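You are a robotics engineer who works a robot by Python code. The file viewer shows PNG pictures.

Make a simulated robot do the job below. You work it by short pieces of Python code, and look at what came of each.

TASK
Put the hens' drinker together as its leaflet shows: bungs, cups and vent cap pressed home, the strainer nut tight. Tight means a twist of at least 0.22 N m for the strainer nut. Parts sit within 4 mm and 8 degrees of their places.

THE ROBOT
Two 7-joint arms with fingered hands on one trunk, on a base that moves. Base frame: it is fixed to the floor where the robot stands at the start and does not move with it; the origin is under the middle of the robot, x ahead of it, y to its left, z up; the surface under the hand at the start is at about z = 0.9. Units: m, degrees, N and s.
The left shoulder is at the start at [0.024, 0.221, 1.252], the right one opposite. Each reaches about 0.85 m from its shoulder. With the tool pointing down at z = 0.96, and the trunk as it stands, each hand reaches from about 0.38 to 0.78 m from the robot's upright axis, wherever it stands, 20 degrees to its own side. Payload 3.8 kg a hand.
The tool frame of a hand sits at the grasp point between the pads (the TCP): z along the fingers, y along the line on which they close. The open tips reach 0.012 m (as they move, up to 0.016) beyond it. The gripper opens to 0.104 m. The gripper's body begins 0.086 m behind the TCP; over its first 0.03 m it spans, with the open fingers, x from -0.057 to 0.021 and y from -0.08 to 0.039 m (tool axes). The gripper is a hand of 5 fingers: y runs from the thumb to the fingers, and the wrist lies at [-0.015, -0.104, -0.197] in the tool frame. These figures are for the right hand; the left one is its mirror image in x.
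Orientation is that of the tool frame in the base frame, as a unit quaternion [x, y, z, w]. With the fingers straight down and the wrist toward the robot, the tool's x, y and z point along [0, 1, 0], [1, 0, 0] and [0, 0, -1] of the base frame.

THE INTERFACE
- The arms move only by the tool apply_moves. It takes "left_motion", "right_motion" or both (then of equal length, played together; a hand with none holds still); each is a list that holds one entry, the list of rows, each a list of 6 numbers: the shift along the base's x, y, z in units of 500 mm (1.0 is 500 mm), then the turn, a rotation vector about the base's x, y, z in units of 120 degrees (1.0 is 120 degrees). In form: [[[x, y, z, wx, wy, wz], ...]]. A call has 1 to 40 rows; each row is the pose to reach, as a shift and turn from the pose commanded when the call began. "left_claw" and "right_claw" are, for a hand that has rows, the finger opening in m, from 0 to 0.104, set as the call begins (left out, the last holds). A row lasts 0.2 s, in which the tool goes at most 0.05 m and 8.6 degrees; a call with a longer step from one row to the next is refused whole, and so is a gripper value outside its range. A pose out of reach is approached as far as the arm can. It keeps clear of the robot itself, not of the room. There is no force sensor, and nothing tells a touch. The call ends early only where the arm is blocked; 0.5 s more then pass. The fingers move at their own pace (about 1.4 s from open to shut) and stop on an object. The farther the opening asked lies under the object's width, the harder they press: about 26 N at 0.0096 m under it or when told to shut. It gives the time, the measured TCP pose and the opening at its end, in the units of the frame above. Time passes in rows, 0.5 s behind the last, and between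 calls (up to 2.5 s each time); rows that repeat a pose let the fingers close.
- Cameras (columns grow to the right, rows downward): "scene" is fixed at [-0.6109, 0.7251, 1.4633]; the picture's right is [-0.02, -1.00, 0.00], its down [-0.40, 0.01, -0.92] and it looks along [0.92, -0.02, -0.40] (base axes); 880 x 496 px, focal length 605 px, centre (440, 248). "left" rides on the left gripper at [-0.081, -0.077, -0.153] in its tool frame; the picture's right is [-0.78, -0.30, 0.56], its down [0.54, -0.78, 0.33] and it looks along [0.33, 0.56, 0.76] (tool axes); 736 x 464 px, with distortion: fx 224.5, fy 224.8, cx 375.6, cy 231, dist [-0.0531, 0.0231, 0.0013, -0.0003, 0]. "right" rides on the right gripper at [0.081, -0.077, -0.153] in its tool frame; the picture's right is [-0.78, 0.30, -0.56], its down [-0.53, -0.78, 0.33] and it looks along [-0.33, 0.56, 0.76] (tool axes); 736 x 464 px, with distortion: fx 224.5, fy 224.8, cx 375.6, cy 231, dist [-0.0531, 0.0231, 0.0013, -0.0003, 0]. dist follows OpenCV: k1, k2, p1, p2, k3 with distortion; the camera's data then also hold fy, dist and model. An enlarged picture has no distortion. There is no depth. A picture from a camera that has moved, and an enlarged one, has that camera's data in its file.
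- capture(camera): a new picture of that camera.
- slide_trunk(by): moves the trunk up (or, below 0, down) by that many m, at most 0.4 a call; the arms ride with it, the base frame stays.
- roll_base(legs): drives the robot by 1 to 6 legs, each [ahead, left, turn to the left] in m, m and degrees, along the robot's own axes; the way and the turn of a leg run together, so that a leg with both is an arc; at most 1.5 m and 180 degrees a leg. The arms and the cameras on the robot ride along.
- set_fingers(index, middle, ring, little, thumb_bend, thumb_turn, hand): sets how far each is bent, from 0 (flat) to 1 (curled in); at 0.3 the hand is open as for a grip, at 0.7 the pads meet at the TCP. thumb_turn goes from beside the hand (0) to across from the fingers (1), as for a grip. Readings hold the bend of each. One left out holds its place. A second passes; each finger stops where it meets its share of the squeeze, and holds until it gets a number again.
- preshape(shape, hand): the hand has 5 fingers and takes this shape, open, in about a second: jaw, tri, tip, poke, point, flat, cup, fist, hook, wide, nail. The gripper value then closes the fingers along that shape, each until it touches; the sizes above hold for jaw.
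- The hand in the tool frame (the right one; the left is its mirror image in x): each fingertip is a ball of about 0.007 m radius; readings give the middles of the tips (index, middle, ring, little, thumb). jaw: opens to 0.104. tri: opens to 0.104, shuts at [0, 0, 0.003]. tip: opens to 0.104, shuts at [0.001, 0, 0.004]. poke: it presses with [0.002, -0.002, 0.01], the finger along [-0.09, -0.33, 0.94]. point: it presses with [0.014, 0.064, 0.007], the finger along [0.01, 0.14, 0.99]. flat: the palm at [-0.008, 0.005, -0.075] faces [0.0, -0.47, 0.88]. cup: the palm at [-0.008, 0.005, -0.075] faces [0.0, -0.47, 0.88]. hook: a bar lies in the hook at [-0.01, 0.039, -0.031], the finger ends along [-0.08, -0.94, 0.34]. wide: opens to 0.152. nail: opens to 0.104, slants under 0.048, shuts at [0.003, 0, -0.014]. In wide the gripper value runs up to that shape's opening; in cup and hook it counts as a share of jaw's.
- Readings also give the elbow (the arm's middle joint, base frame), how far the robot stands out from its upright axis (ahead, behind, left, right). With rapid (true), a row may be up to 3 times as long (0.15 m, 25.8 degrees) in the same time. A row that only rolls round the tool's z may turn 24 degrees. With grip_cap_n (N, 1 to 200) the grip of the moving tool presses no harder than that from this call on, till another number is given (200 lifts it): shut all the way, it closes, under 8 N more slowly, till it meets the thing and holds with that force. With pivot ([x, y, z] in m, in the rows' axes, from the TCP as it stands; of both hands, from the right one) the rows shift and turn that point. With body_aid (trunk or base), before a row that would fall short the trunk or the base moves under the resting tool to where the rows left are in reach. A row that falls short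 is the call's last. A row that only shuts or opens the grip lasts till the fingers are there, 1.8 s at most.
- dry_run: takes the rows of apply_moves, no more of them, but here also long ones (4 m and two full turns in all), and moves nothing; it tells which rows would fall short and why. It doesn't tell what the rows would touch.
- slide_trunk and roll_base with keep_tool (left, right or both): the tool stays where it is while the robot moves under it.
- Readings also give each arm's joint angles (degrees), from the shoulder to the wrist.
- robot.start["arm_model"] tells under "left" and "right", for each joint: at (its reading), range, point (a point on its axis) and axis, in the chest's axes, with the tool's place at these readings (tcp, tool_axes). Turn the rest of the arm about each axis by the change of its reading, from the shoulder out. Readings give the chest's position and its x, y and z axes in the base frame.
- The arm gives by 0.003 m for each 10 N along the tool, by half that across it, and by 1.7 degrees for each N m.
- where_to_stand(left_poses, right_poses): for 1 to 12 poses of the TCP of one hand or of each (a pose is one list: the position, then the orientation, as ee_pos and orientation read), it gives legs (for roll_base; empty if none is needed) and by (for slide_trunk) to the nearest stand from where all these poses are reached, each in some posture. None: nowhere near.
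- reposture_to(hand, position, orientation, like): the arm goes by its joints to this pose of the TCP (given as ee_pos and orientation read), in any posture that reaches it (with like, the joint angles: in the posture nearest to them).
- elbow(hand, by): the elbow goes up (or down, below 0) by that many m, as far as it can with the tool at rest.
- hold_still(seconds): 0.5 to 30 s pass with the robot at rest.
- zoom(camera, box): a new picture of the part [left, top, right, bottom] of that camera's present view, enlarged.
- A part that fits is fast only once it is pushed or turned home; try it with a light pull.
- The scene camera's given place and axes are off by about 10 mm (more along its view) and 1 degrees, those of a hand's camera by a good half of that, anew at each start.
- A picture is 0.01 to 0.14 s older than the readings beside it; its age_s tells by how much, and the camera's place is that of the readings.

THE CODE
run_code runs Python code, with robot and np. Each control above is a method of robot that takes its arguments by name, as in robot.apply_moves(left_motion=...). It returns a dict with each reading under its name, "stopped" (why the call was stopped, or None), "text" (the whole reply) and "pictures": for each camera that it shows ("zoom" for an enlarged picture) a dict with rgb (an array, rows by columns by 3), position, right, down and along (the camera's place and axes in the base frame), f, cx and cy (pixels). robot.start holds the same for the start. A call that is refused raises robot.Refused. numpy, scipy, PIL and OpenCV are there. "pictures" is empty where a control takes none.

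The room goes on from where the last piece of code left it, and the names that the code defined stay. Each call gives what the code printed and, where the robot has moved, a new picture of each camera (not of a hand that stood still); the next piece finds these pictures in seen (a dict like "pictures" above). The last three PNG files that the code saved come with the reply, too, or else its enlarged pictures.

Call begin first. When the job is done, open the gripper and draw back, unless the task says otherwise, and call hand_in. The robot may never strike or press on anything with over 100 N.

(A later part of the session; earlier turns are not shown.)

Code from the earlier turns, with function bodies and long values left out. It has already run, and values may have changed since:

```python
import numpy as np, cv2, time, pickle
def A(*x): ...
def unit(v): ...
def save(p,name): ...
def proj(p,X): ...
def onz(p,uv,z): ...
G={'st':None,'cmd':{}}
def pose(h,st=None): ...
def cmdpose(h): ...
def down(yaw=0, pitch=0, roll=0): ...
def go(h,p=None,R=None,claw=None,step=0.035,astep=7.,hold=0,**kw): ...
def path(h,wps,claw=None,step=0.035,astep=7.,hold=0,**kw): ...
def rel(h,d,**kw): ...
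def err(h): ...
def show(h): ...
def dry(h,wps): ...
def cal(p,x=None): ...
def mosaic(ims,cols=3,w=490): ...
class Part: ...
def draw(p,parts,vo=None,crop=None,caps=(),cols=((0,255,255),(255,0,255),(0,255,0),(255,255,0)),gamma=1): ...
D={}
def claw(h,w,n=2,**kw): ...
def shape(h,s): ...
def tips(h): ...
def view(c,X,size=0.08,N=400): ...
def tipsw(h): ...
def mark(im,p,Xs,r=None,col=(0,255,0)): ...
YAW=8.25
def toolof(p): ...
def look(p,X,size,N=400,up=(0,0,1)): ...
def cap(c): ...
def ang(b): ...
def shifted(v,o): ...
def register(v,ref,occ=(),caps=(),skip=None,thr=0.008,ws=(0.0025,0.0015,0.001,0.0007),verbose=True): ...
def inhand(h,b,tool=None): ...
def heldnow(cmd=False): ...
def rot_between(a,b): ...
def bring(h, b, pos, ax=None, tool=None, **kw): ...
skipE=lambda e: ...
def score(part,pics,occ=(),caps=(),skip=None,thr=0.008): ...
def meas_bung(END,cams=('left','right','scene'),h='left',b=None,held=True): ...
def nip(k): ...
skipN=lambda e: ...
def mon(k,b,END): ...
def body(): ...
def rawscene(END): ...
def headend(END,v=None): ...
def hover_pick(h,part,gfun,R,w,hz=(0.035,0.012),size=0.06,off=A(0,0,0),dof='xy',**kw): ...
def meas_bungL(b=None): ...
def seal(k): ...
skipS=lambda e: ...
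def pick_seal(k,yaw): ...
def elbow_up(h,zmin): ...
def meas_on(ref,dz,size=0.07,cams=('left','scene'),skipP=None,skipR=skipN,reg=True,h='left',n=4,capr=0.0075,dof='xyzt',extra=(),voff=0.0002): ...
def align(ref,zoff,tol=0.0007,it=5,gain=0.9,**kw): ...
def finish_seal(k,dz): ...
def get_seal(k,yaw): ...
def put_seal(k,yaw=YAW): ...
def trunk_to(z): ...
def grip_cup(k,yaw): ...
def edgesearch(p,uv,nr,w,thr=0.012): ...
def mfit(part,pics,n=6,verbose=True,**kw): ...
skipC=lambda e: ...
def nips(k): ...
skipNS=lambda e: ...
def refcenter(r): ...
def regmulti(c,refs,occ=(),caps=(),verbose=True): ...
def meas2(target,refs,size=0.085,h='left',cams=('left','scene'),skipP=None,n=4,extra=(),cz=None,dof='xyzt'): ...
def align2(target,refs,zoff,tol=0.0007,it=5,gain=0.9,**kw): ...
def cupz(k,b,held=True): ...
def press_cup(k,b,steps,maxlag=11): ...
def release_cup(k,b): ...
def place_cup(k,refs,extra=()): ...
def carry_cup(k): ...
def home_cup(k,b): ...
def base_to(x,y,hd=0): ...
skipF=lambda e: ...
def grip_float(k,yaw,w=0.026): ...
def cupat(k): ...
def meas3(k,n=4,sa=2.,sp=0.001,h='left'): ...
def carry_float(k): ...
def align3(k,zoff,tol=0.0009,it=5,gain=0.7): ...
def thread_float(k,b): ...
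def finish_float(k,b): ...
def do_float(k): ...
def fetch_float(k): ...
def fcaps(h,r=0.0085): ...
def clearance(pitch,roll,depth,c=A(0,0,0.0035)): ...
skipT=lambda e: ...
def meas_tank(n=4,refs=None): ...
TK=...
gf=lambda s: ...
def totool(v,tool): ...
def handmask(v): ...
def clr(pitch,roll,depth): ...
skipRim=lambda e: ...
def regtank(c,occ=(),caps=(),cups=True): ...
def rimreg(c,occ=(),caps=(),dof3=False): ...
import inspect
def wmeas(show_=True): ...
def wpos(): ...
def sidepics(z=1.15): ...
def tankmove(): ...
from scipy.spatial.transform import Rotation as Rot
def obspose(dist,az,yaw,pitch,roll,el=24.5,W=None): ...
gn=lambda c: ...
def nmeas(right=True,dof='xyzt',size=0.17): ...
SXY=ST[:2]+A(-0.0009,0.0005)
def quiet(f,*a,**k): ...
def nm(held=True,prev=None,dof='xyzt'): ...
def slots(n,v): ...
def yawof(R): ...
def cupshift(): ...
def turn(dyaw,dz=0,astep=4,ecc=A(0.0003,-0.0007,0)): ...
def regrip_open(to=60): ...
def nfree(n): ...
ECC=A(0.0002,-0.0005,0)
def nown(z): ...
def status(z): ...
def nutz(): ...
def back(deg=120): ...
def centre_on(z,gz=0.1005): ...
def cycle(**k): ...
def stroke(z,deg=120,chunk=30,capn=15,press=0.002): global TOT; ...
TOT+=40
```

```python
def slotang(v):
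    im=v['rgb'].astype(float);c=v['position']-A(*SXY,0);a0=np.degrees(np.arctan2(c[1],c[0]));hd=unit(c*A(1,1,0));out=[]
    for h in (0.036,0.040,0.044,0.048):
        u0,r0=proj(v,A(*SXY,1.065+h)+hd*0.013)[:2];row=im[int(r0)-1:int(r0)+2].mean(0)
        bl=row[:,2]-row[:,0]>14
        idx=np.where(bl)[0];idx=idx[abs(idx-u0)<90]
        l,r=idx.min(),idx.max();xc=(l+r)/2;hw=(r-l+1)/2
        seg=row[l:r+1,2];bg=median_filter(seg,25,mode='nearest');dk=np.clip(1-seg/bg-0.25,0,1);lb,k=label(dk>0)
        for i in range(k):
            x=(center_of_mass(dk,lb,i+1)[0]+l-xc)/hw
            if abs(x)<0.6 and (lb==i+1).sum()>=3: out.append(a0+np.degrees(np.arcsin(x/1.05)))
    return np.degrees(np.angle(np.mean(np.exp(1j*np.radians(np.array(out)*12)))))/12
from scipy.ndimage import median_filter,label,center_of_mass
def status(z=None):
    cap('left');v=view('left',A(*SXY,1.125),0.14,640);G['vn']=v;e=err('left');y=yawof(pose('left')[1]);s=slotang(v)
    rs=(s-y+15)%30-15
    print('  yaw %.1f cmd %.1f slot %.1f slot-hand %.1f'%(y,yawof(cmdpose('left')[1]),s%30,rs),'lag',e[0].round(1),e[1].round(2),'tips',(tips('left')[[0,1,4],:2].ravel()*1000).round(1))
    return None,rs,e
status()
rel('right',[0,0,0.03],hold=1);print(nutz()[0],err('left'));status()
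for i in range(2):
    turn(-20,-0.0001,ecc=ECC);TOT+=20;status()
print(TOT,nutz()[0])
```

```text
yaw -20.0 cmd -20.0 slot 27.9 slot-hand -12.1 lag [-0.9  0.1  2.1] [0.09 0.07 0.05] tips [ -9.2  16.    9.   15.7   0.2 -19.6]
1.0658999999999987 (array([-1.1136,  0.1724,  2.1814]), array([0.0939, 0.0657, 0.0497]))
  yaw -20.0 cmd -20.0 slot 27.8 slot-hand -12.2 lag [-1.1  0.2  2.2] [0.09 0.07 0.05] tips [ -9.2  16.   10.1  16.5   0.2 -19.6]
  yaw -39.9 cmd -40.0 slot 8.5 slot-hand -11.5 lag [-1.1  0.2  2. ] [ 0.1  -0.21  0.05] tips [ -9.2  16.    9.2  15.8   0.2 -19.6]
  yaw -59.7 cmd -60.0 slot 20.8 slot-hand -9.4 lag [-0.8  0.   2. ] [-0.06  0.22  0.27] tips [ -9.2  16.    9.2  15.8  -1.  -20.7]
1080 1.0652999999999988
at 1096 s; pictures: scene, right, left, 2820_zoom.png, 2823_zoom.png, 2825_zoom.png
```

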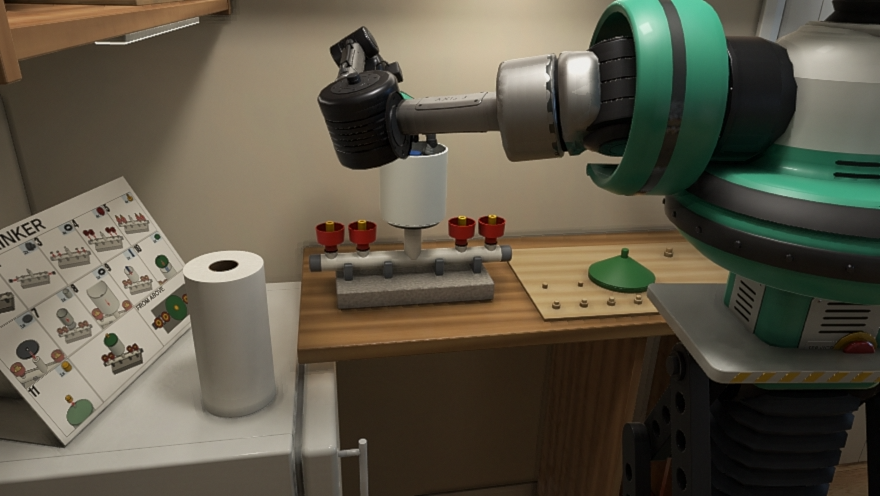

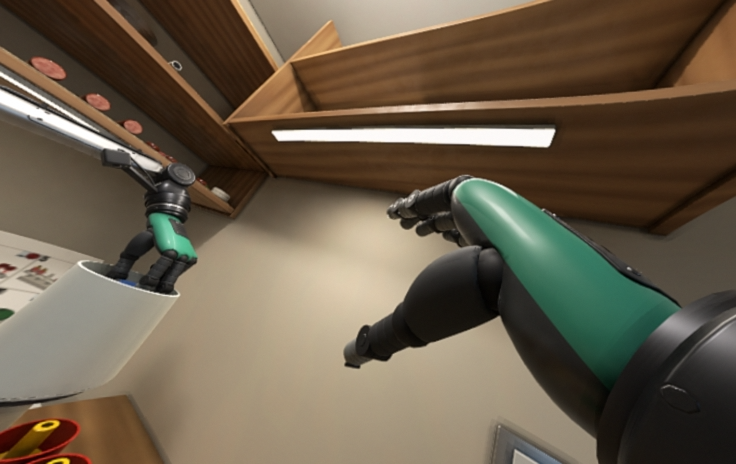

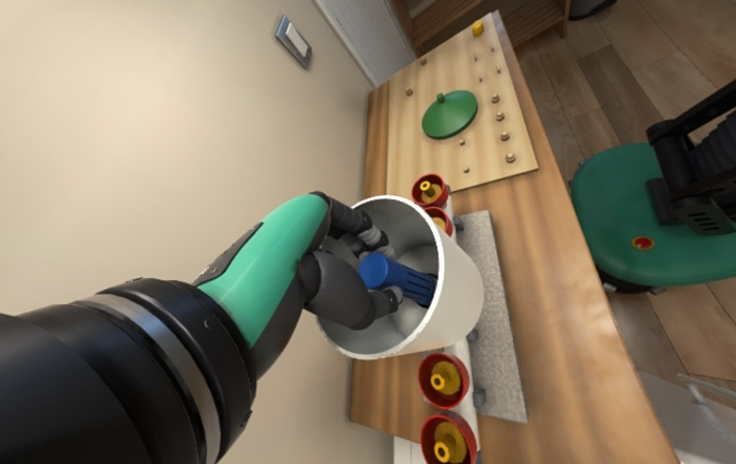

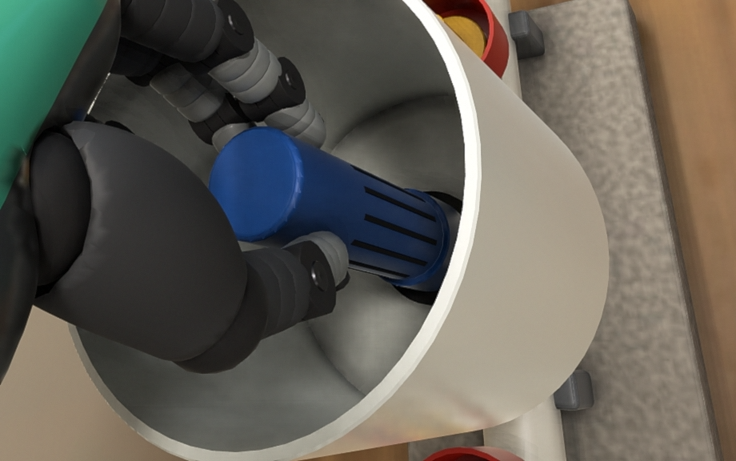

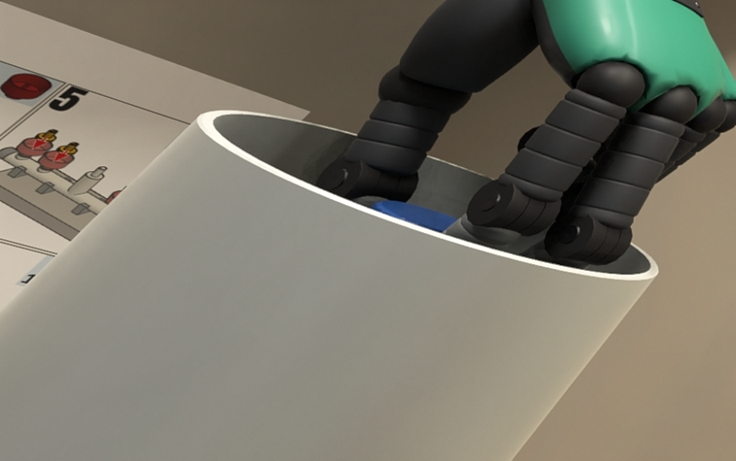

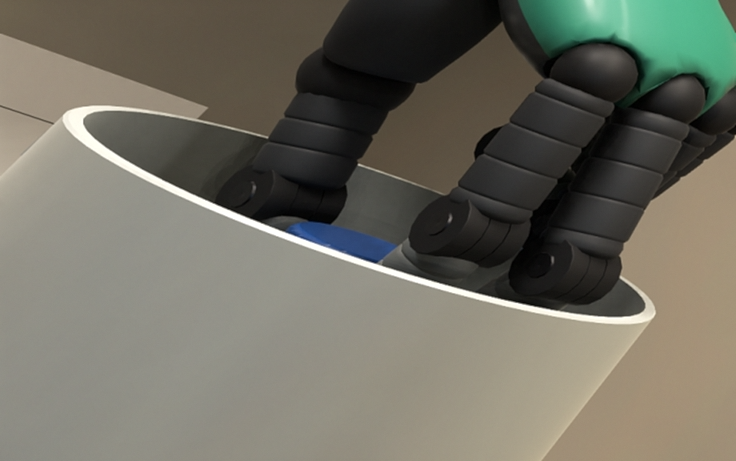

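```python
m,free=cycle(chunk=20)
print(TOT,free,cupshift(),nutz()[0]);show('left')
save(mosaic([draw(G['vn'],[],gamma=0.7),draw(nutz()[1],[])],2,600),'a.png')
```

```text
TOT 1080 nut z 1.0652 [array([ 0.6, -0.1,  0. ]), array([-0.2, -0.6, -0.4])]
  centre d [-0.5  1.   2.1] sc 0.45
  centre d [ 0.5 -1.5  0.8] sc 0.41
  centre d [-0.3  0.6  1.4] sc 0.41
  yaw 60.2 cmd 60.0 slot 21.5 slot-hand -8.7 lag [0.3 0.9 3. ] [-0.47  0.01  0.2 ] tips [ -9.1  16.4   9.2  17.1   0.6 -19.8]
  yaw 40.4 cmd 40.0 slot 10.5 slot-hand 0.1 lag [-0.6  1.9  1.5] [0.   0.   0.35] tips [ -9.1  16.4   9.3  15.3  -3.2 -21.1]
  resistance
1100 False [array([ 0.7, -0.1,  0. ]), array([-0.2, -0.6, -0.3])] 1.0653999999999988
left pos [0.4821 0.73   1.164 ] err mm [-0.6  1.9  1.5] deg [0.  0.  0.4] w 0.0195 elb [0.0904, 0.7975, 1.3225] q [53.8, 76.1, -48.9, 107.1, 49.7, -83.0, 67.3]
at 1108 s; pictures: scene, left, a.png
```

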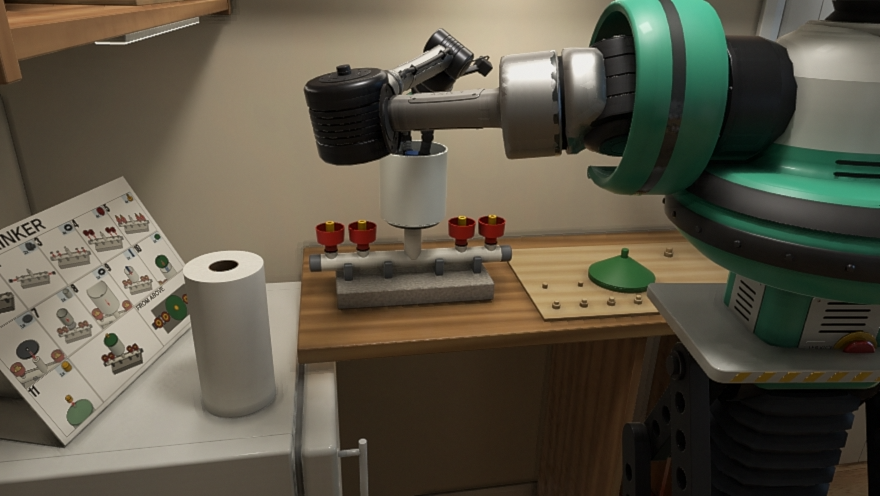

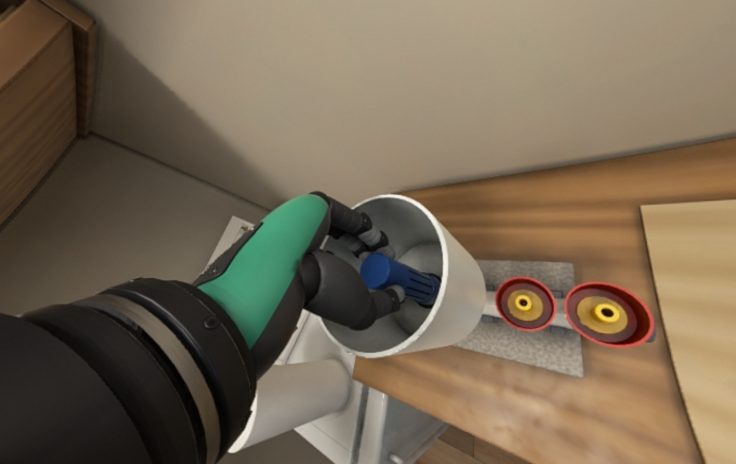

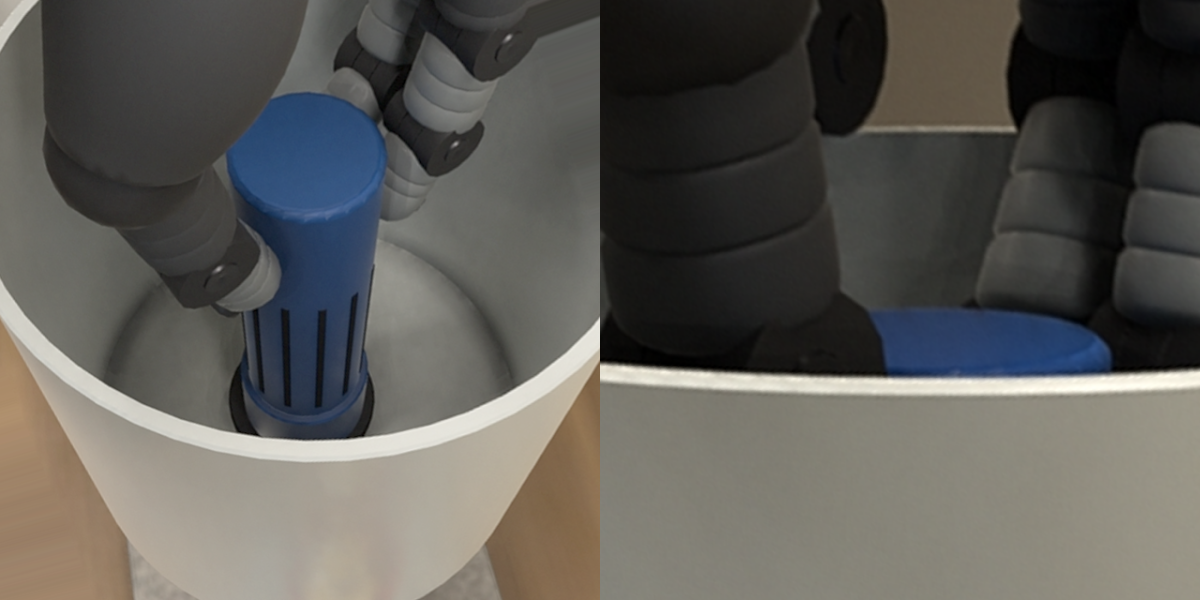

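```python
rel('left',[0,0,0.001],hold=1);claw('left',0.042,4);status()
m=centre_on(1.0652);status()
claw('left',0.0,6,grip_cap_n=26);status()
LOG=[]
for i in range(5):
    turn(-5,0,astep=2.5,ecc=ECC);_,rs,e=status();LOG.append((rs,e[1][2]))
    if e[1][2]>0.75: break
print(cupshift());show('left')
save(mosaic([draw(G['vn'],[],gamma=0.7)],1,600),'a.png')
```

```text
yaw 39.9 cmd 40.0 slot 10.6 slot-hand 0.7 lag [-0.6 -0.7  1.7] [ 0.05  0.1  -0.05] tips [ -9.   27.5   7.8  28.1   0.3 -28.6]
  centre d [0.  0.4 1.1] sc 0.47
  yaw 39.9 cmd 40.0 slot 10.6 slot-hand 0.7 lag [-0.6 -0.7  1.7] [ 0.05  0.1  -0.05] tips [ -9.   27.5   7.8  28.1   0.3 -28.6]
  yaw 39.9 cmd 40.0 slot 10.4 slot-hand 0.4 lag [-0.3 -1.   1.3] [-0.21  0.1  -0.05] tips [-10.   16.2   8.6  17.    1.2 -20.1]
  yaw 35.2 cmd 35.0 slot 10.2 slot-hand 5.0 lag [-0.5 -0.6  1.3] [-0.15 -0.05  0.23] tips [-10.   16.2   8.6  15.8  -1.  -19.6]
  yaw 30.3 cmd 30.0 slot 10.7 slot-hand 10.5 lag [-0.1 -1.1  1.2] [-0.16 -0.04  0.25] tips [ -8.1  16.9   8.6  15.8  -1.  -19.6]
  yaw 25.4 cmd 25.0 slot 6.8 slot-hand 11.4 lag [ 0.6  0.3 -0.2] [-0.19  0.12  0.42] tips [ -9.2  15.6  10.3  15.2  -1.  -19.6]
  yaw 20.5 cmd 20.0 slot 4.7 slot-hand 14.2 lag [ 0.5  0.1 -0.2] [0.07 0.09 0.46] tips [ -8.2  16.1  10.3  15.2  -1.  -19.6]
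  yaw 15.4 cmd 15.0 slot 29.9 slot-hand 14.5 lag [ 0.5  0.2 -0.2] [0.12 0.34 0.44] tips [ -8.2  16.1  10.3  15.2  -1.  -19.6]
[array([ 0.6, -0.1,  0. ]), array([-0.2, -0.6, -0.4])]
left pos [0.4832 0.7281 1.1633] err mm [ 0.5  0.2 -0.2] deg [0.1 0.3 0.4] w 0.0173 elb [0.0644, 0.8021, 1.3396] q [50.9, 82.8, -47.7, 106.0, 63.4, -65.2, 40.7]
at 1118 s; pictures: scene, left, a.png
```

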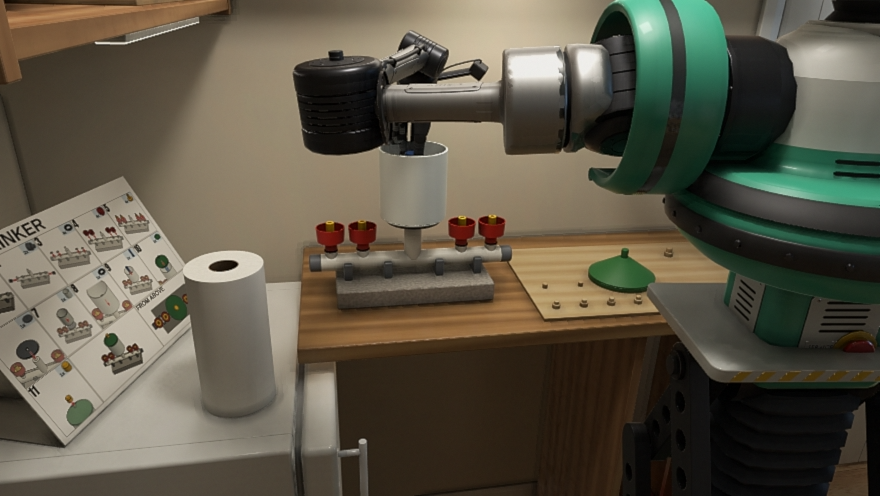

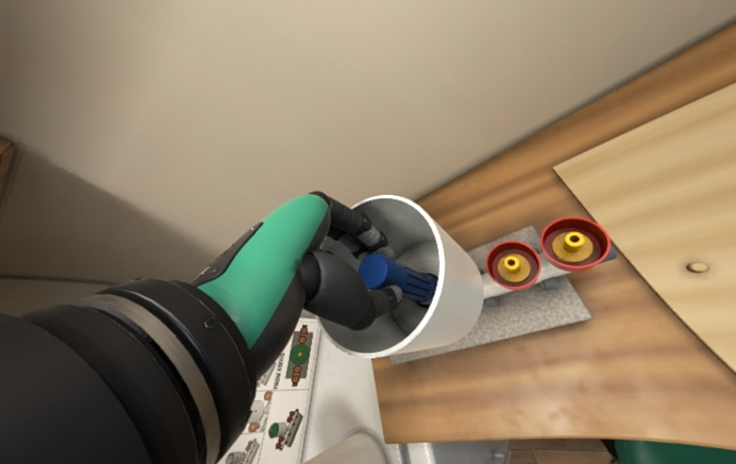

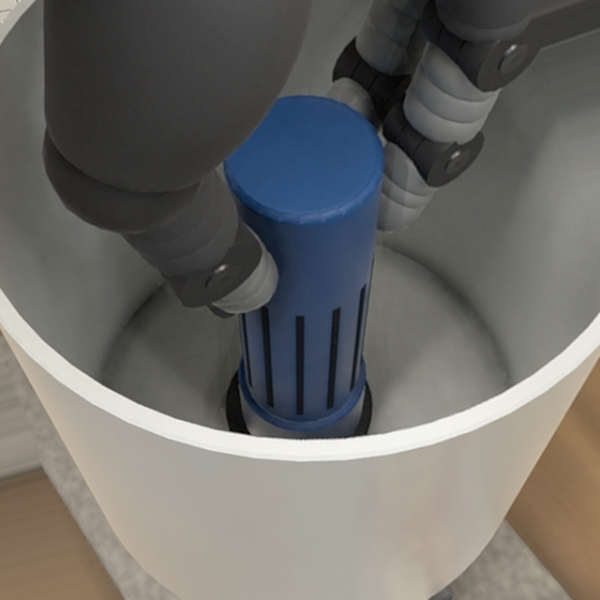

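```python
for i in range(5):
    turn(-5,0,astep=2.5,ecc=ECC);_,rs,e=status();LOG.append((rs,e[1][2]))
    if np.mean([l[1] for l in LOG[-2:]])>0.68: break
print(cupshift());show('left')
save(mosaic([draw(G['vn'],[],gamma=0.7)],1,600),'a.png')
```

```text
yaw 10.6 cmd 10.0 slot 25.1 slot-hand 14.5 lag [ 0.5  0.2 -0.2] [0.07 0.09 0.55] tips [ -8.2  16.1  10.3  15.2  -1.  -19.6]
  yaw 5.6 cmd 5.0 slot 20.3 slot-hand 14.7 lag [ 0.4  0.  -0.2] [0.15 0.33 0.59] tips [ -8.2  16.1  10.3  15.2   0.  -19.5]
  yaw 0.7 cmd -0.0 slot 16.3 slot-hand -14.4 lag [ 0.3  0.3 -0.2] [-0.24  0.08  0.73] tips [ -8.2  16.1  10.3  15.2   0.  -19.5]
  yaw -4.5 cmd -5.0 slot 13.1 slot-hand -12.4 lag [ 0.3  0.5 -0.2] [0.01 0.16 0.46] tips [ -8.2  16.1  10.3  15.2   0.  -19.5]
  yaw -9.2 cmd -10.0 slot 10.6 slot-hand -10.2 lag [ 0.4  0.6 -0.1] [0.01 0.16 0.83] tips [ -8.2  16.1  10.3  15.2   0.  -19.5]
[array([ 0.7, -0.1,  0. ]), array([-0.1, -0.6, -0.4])]
left pos [0.483  0.7283 1.1634] err mm [ 0.4  0.6 -0.1] deg [0.  0.2 0.8] w 0.0176 elb [0.0557, 0.8066, 1.3414] q [49.5, 84.0, -46.3, 99.2, 83.9, -56.9, 4.7]
at 1121 s; pictures: scene, left, a.png
```

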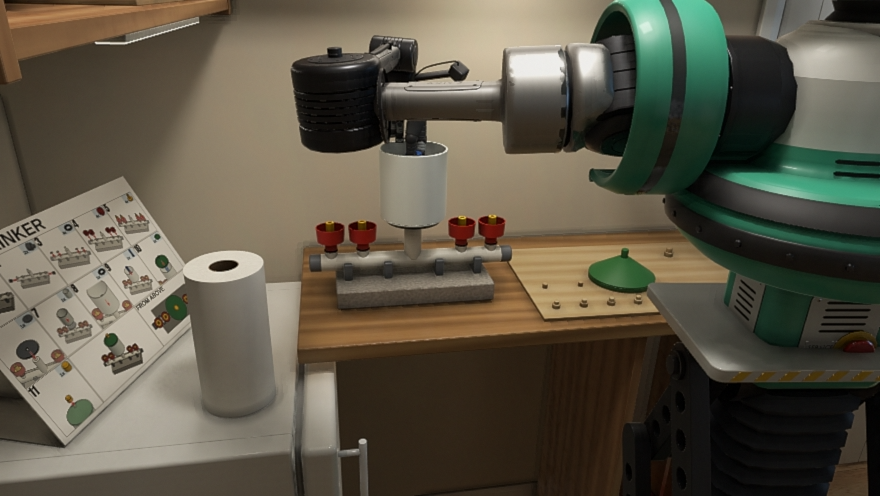

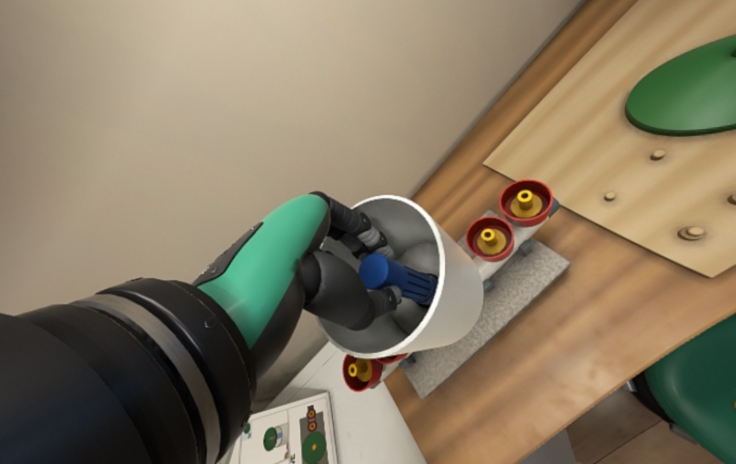

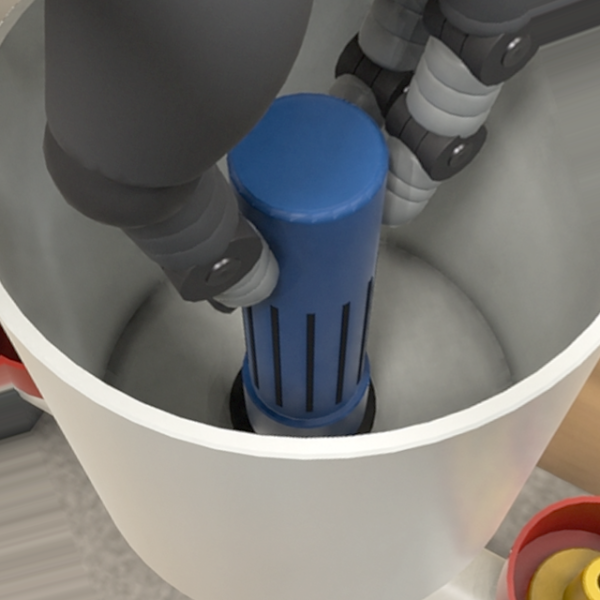

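```python
import cv2
p1=cap('left');e1=err('left')
claw('left',0.042,5);p2=cap('left');e2=err('left');status()
c1=cal(p1)
g1=cv2.cvtColor(p1['rgb'],cv2.COLOR_RGB2GRAY);g2=cv2.cvtColor(p2['rgb'],cv2.COLOR_RGB2GRAY)
mask=np.zeros_like(g1);mask[90:455,490:730]=255;mask[365:455,410:490]=255
pt=cv2.goodFeaturesToTrack(g1,300,0.01,5,mask=mask)
q,st,er=cv2.calcOpticalFlowPyrLK(g1,g2,pt,None,winSize=(15,15),maxLevel=2)
pt=pt[st[:,0]==1,0];q=q[st[:,0]==1,0]
X=np.array([onz(c1,u,0.91) if len(inspect.signature(onz).parameters)==3 else onz(c1,u[0],u[1],0.91) for u in pt])
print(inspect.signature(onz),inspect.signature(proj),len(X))
from scipy.optimize import least_squares
tcp=pose('left')[0]
def res_(x):
    Rr=Rot.from_rotvec(np.radians(x[:3]));Y=Rr.inv().apply(X-tcp-x[3:]/1000)+tcp
    return np.r_[(np.array([proj(c1,y)[:2] for y in Y])-q).ravel(),x[3:]/1.0*0.3]
s_=least_squares(res_,np.zeros(6),loss='soft_l1',f_scale=0.15)
print('spring-back rot deg',s_.x[:3].round(2),'shift mm',s_.x[3:].round(2),'med res',np.median(abs(s_.fun)).round(2));print(e1,e2)
```

```text
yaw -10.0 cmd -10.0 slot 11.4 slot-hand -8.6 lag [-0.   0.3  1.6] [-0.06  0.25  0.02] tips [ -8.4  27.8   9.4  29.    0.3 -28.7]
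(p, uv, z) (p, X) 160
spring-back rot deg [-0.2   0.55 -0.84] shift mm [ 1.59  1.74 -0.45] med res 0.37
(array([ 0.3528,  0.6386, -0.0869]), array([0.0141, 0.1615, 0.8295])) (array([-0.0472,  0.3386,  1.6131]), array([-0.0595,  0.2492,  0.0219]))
at 1124 s; pictures: scene, left, 2949_zoom.png
```

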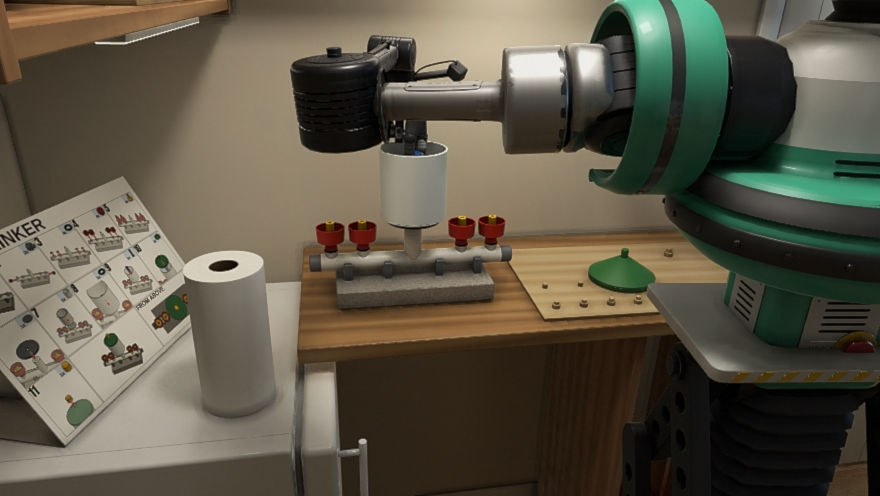

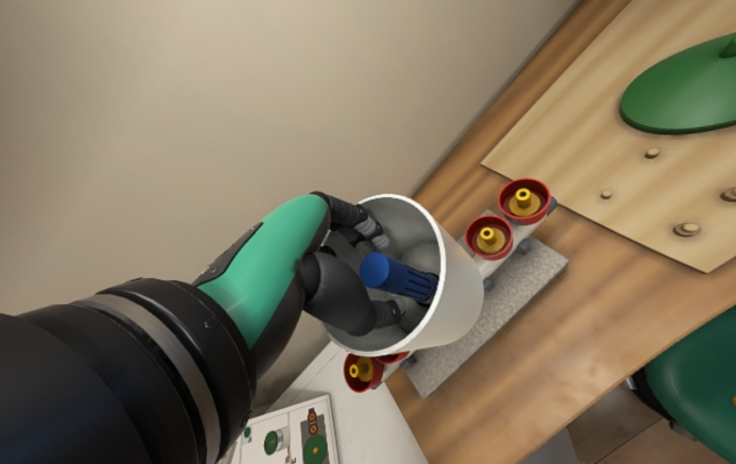

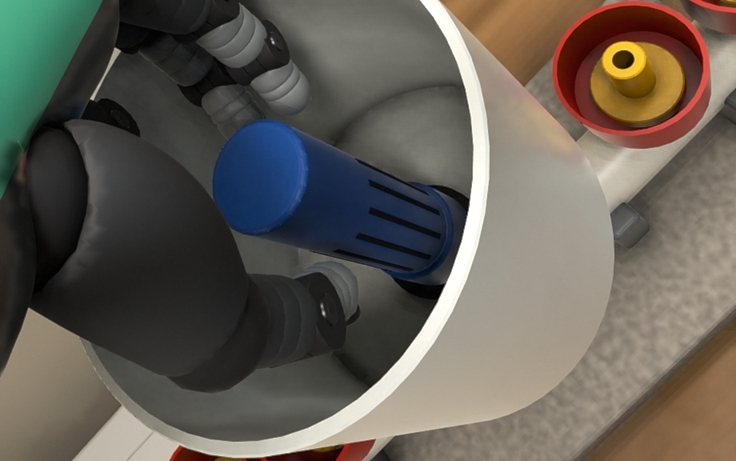

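```python
G['held']=None
rel('left',[0,0,0.075],step=0.012)
go('left',A(0.495,0.745,1.24),down(YAW),step=0.02,hold=1)
cap('left');o=rimreg('left',[],fcaps('left',0.008))
nn=Part('nut',D['nut'],A(SXY[0],SXY[1],1.0652))
v1=shifted(view('left',A(*SXY,1.07),0.07,600),o);v2=shifted(view('left',A(*SXY,1.12),0.16,600),o)
nn=mfit(nn,[v2],n=6,dof='xyzt',prior=0.001,occ=[TK])
cap('scene');v3=view('scene',A(0.482,0.728,1.10),0.3,600)
save(mosaic([draw(v1,[],gamma=0.5),draw(v2,[nn],gamma=0.7),draw(v3,[])],3,600),'a.png')
```

```text
rim left [ 0.72 -0.26 -0.1 ] n 204 med 0.08 inl 0.83
nut pos [0.481  0.7288 1.0644] ax [0.002 0.003 1.   ] tilt 0.2 score 0.51
at 1127 s; pictures: scene, left, a.png
```

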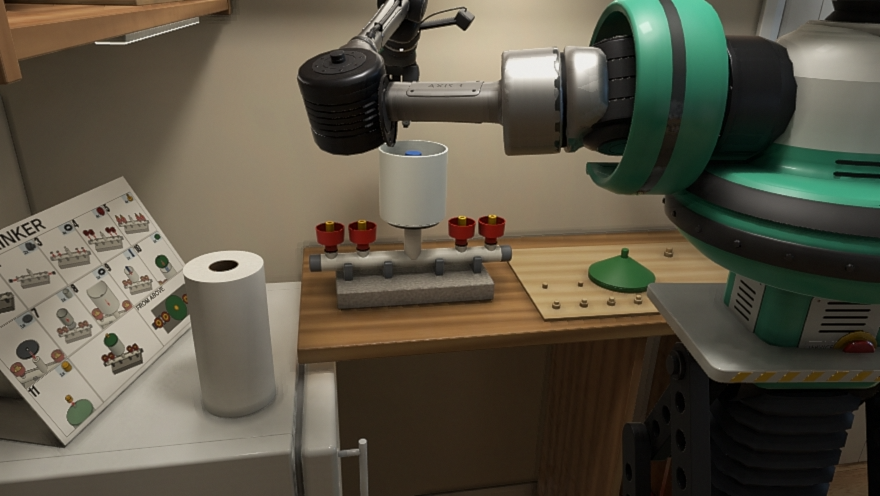

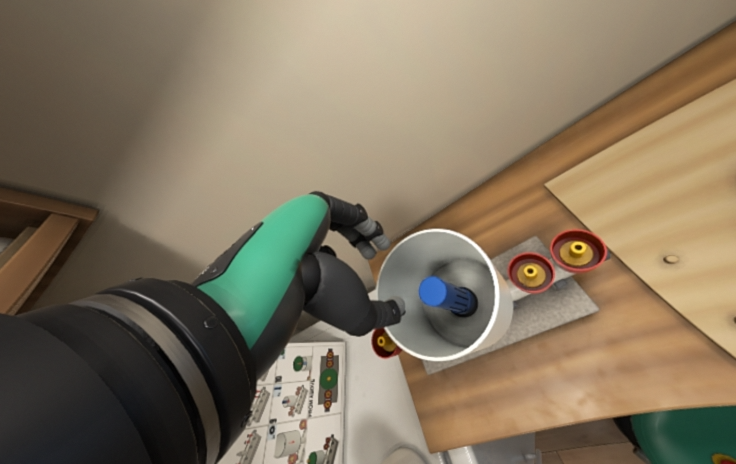

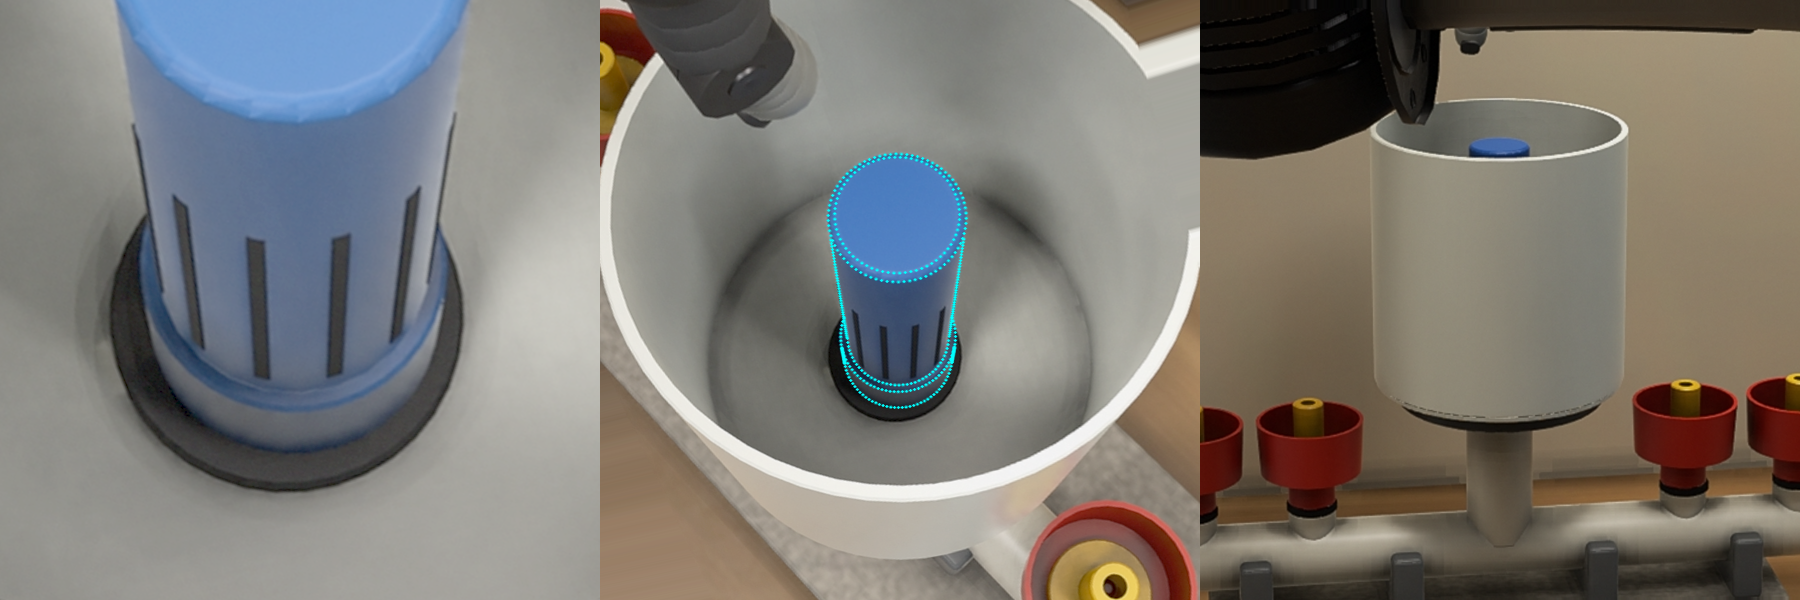

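```python
r=robot.zoom(camera='scene',box=[0,250,200,450]);zi=r['pictures']['zoom']['rgb']
path('right',[(A(0.50,0.15,1.25),down(40,70)),(A(0.46,-0.12,1.22),down(20,70))],step=0.03,astep=6)
LID=Part('lid',D['lid'],A(0.5367,0.2708,0.9075))
path('left',[(A(0.48,0.60,1.25),down(0)),(A(0.50,0.40,1.18),down(-15))],step=0.03,hold=1)
show('left');print(G['st']['chest position'])
for y in (-15,-30):
    print(dry('left',[(LID.pos+A(0,0,0.12),down(y)),(LID.pos+A(0,0,0.06),down(y))]))
from PIL import Image
Image.fromarray(zi).save('a.png')
```

```text
left pos [0.5002 0.4008 1.1806] err mm [0.2 0.8 0.6] deg [-0.1  0.5  0. ] w 0.042 elb [0.2254, 0.7015, 1.2809] q [67.2, 42.9, -59.6, 109.9, 53.5, -81.7, 42.8]
[-0.0319, 0.2953, 1.3582]
every row is in reach
left fingertips at the last pose, as now bent (base frame): [[0.561, 0.256, 0.964], [0.567, 0.273, 0.964], [0.537, 0.298, 1.023], [0.539, 0.309, 1.03], [0.509, 0.279, 0.966]]
every row is in reach
left fingertips at the last pose, as now bent (base frame): [[0.556, 0.25, 0.964], [0.566, 0.265, 0.964], [0.543, 0.297, 1.023], [0.548, 0.307, 1.03], [0.511, 0.286, 0.966]]
at 1134 s; pictures: scene, right, left, a.png
```

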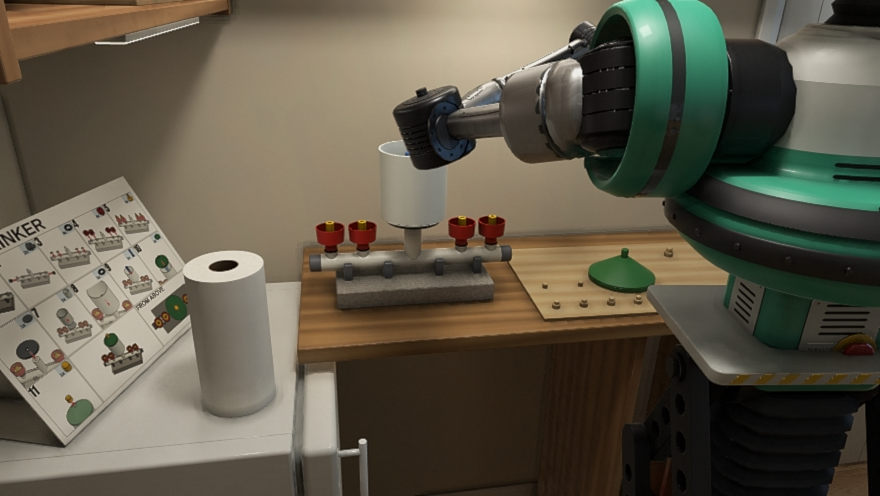

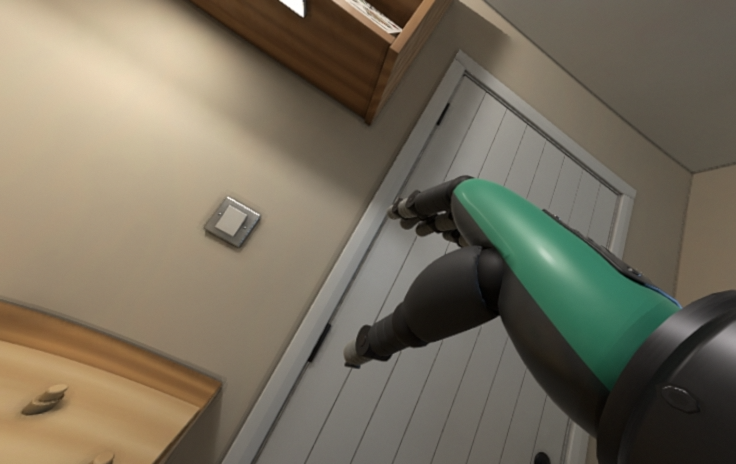

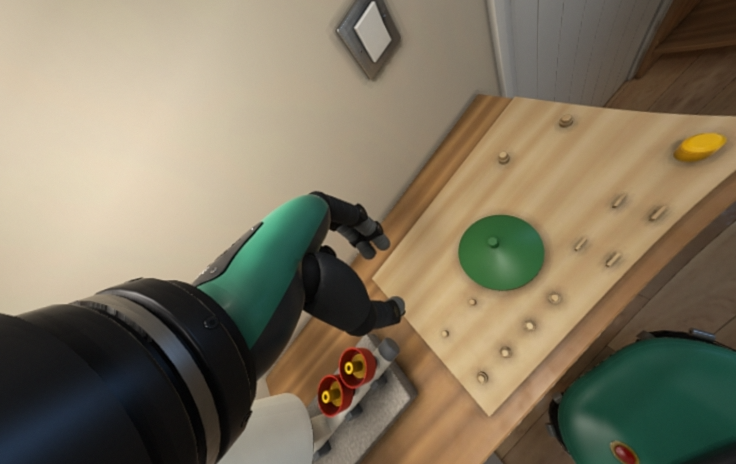

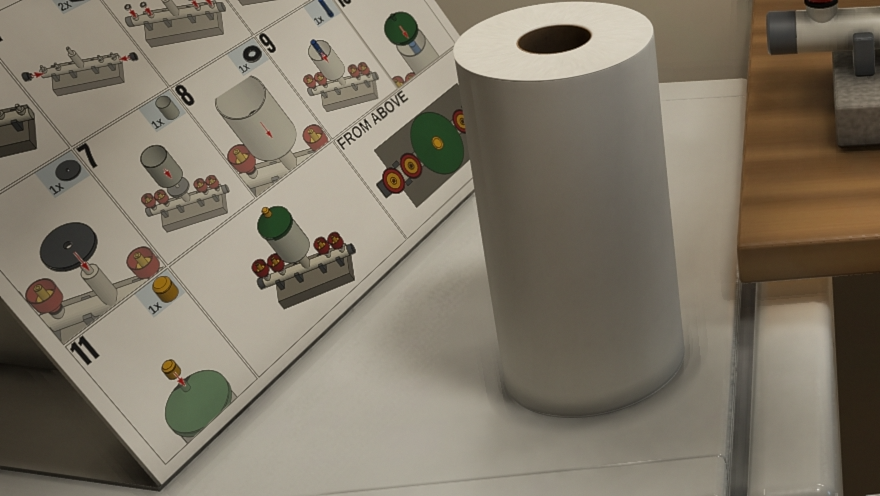

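```python
RL=down(-20)
path('left',[(LID.pos+A(0,0,0.16),RL),(LID.pos+A(0,0,0.115),RL)],claw=0.028,step=0.025,hold=1);show('left')
cap('left');v=view('left',LID.pos+A(0,0,0.03),0.17,700)
LID=mfit(LID,[v],n=6,dof='xyz',prior=0.002,caps=fcaps('left'))
v2=view('left',LID.pos+A(0,0,0.058),0.05,500)
save(mosaic([draw(v,LID,gamma=0.6),draw(v2,LID,gamma=0.5),draw(v2,[],gamma=0.5)],3,600),'a.png')
```

```text
left pos [0.5366 0.2708 1.0238] err mm [-0.1  0.   1.3] deg [0.2 0.5 0.2] w 0.0289 elb [0.256, 0.5881, 1.221] q [59.8, 19.6, -72.7, 84.5, 36.6, -65.3, 44.3]
lid pos [0.5362 0.2698 0.9074] ax [0. 0. 1.] tilt 0.0 score 0.01
at 1136 s; pictures: scene, left, a.png
```

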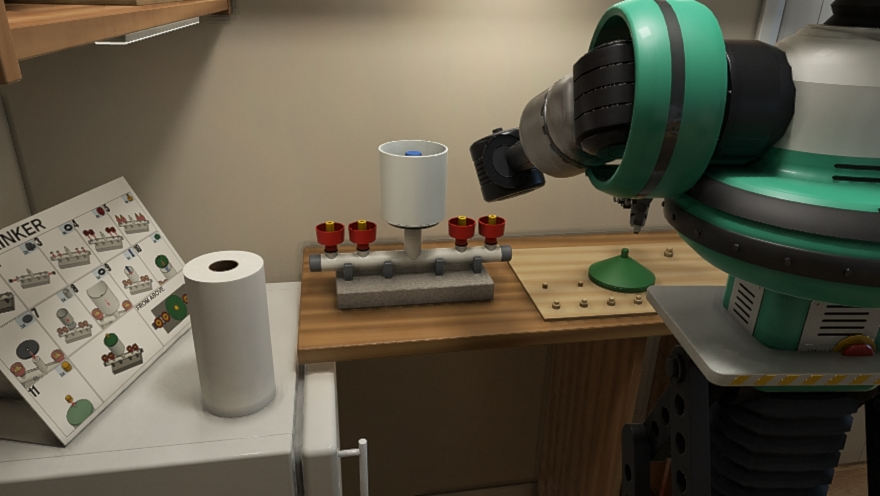

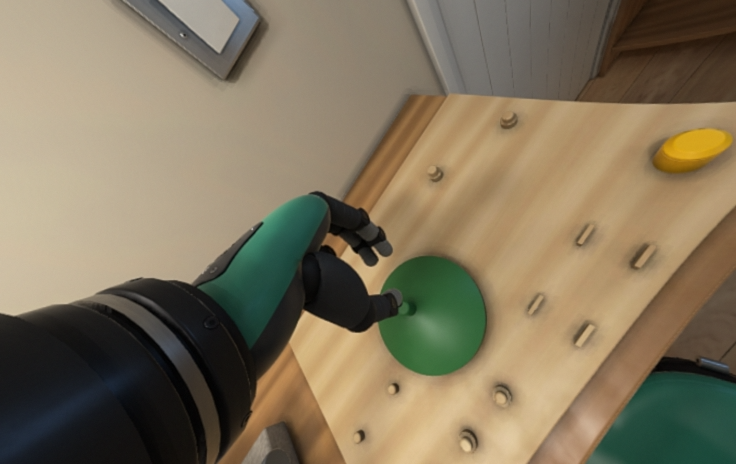

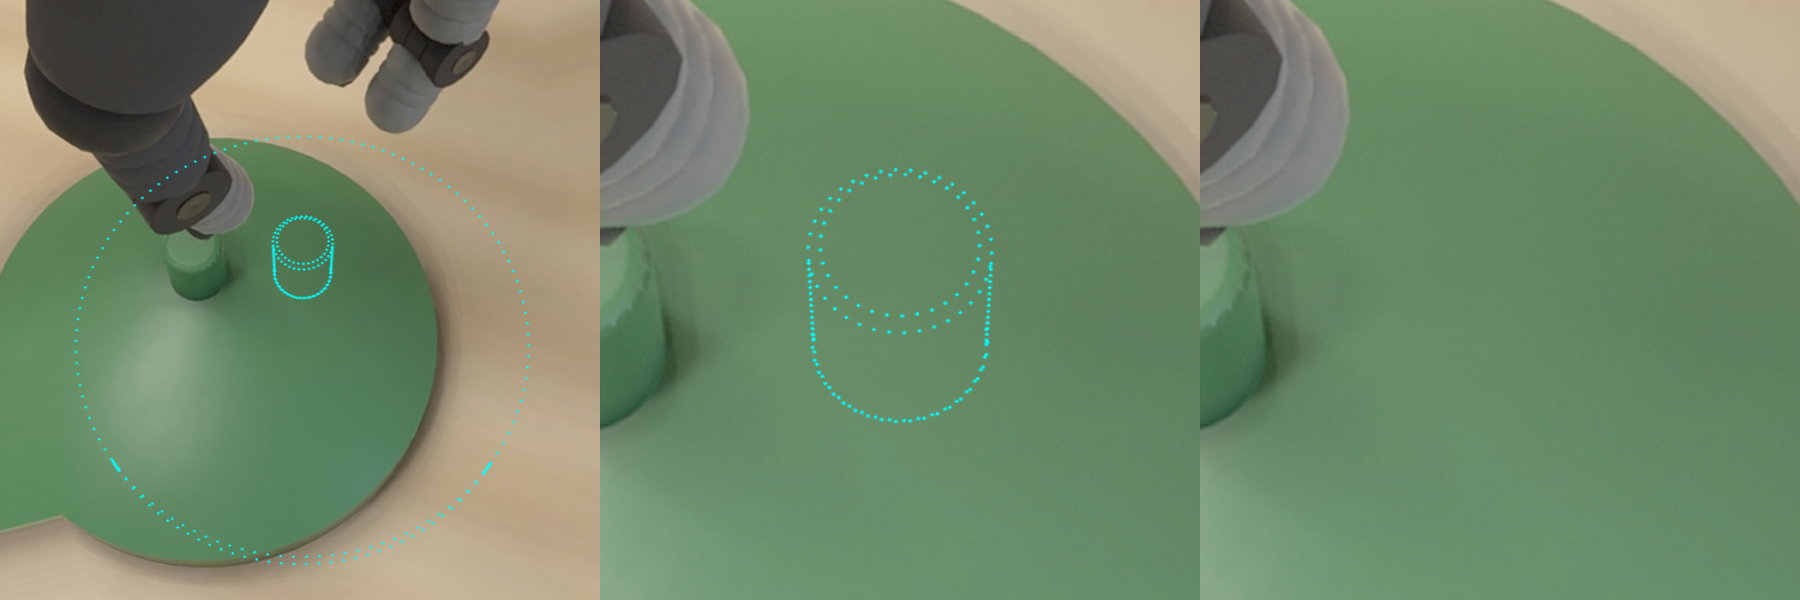

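```python
s0=robot.start['pictures']['scene']['rgb'];s1=cap('scene')['rgb']
a=np.hstack([s0[200:330,520:720],s1[200:330,520:720]])
Image.fromarray(a).resize((1600,520),Image.LANCZOS).save('b.png')
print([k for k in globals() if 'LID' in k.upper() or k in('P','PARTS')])
kp=onz(v,A(196*700/600,256*700/600),0.9075+0.068);print(kp)
LID=Part('lid',D['lid'],A(kp[0],kp[1],0.9075))
v=view('left',LID.pos+A(0,0,0.03),0.17,700)
LID=mfit(LID,[v],n=6,dof='xyz',prior=0.002,caps=fcaps('left'))
v2=view('left',LID.pos+A(0,0,0.058),0.05,500)
save(mosaic([draw(v,LID,gamma=0.6),draw(v2,LID,gamma=0.5),draw(v2,[],gamma=0.5)],3,600),'a.png')
```

```text
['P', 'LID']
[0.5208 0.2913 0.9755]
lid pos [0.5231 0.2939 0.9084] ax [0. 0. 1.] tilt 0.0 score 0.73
at 1136 s; pictures: b.png, a.png
```

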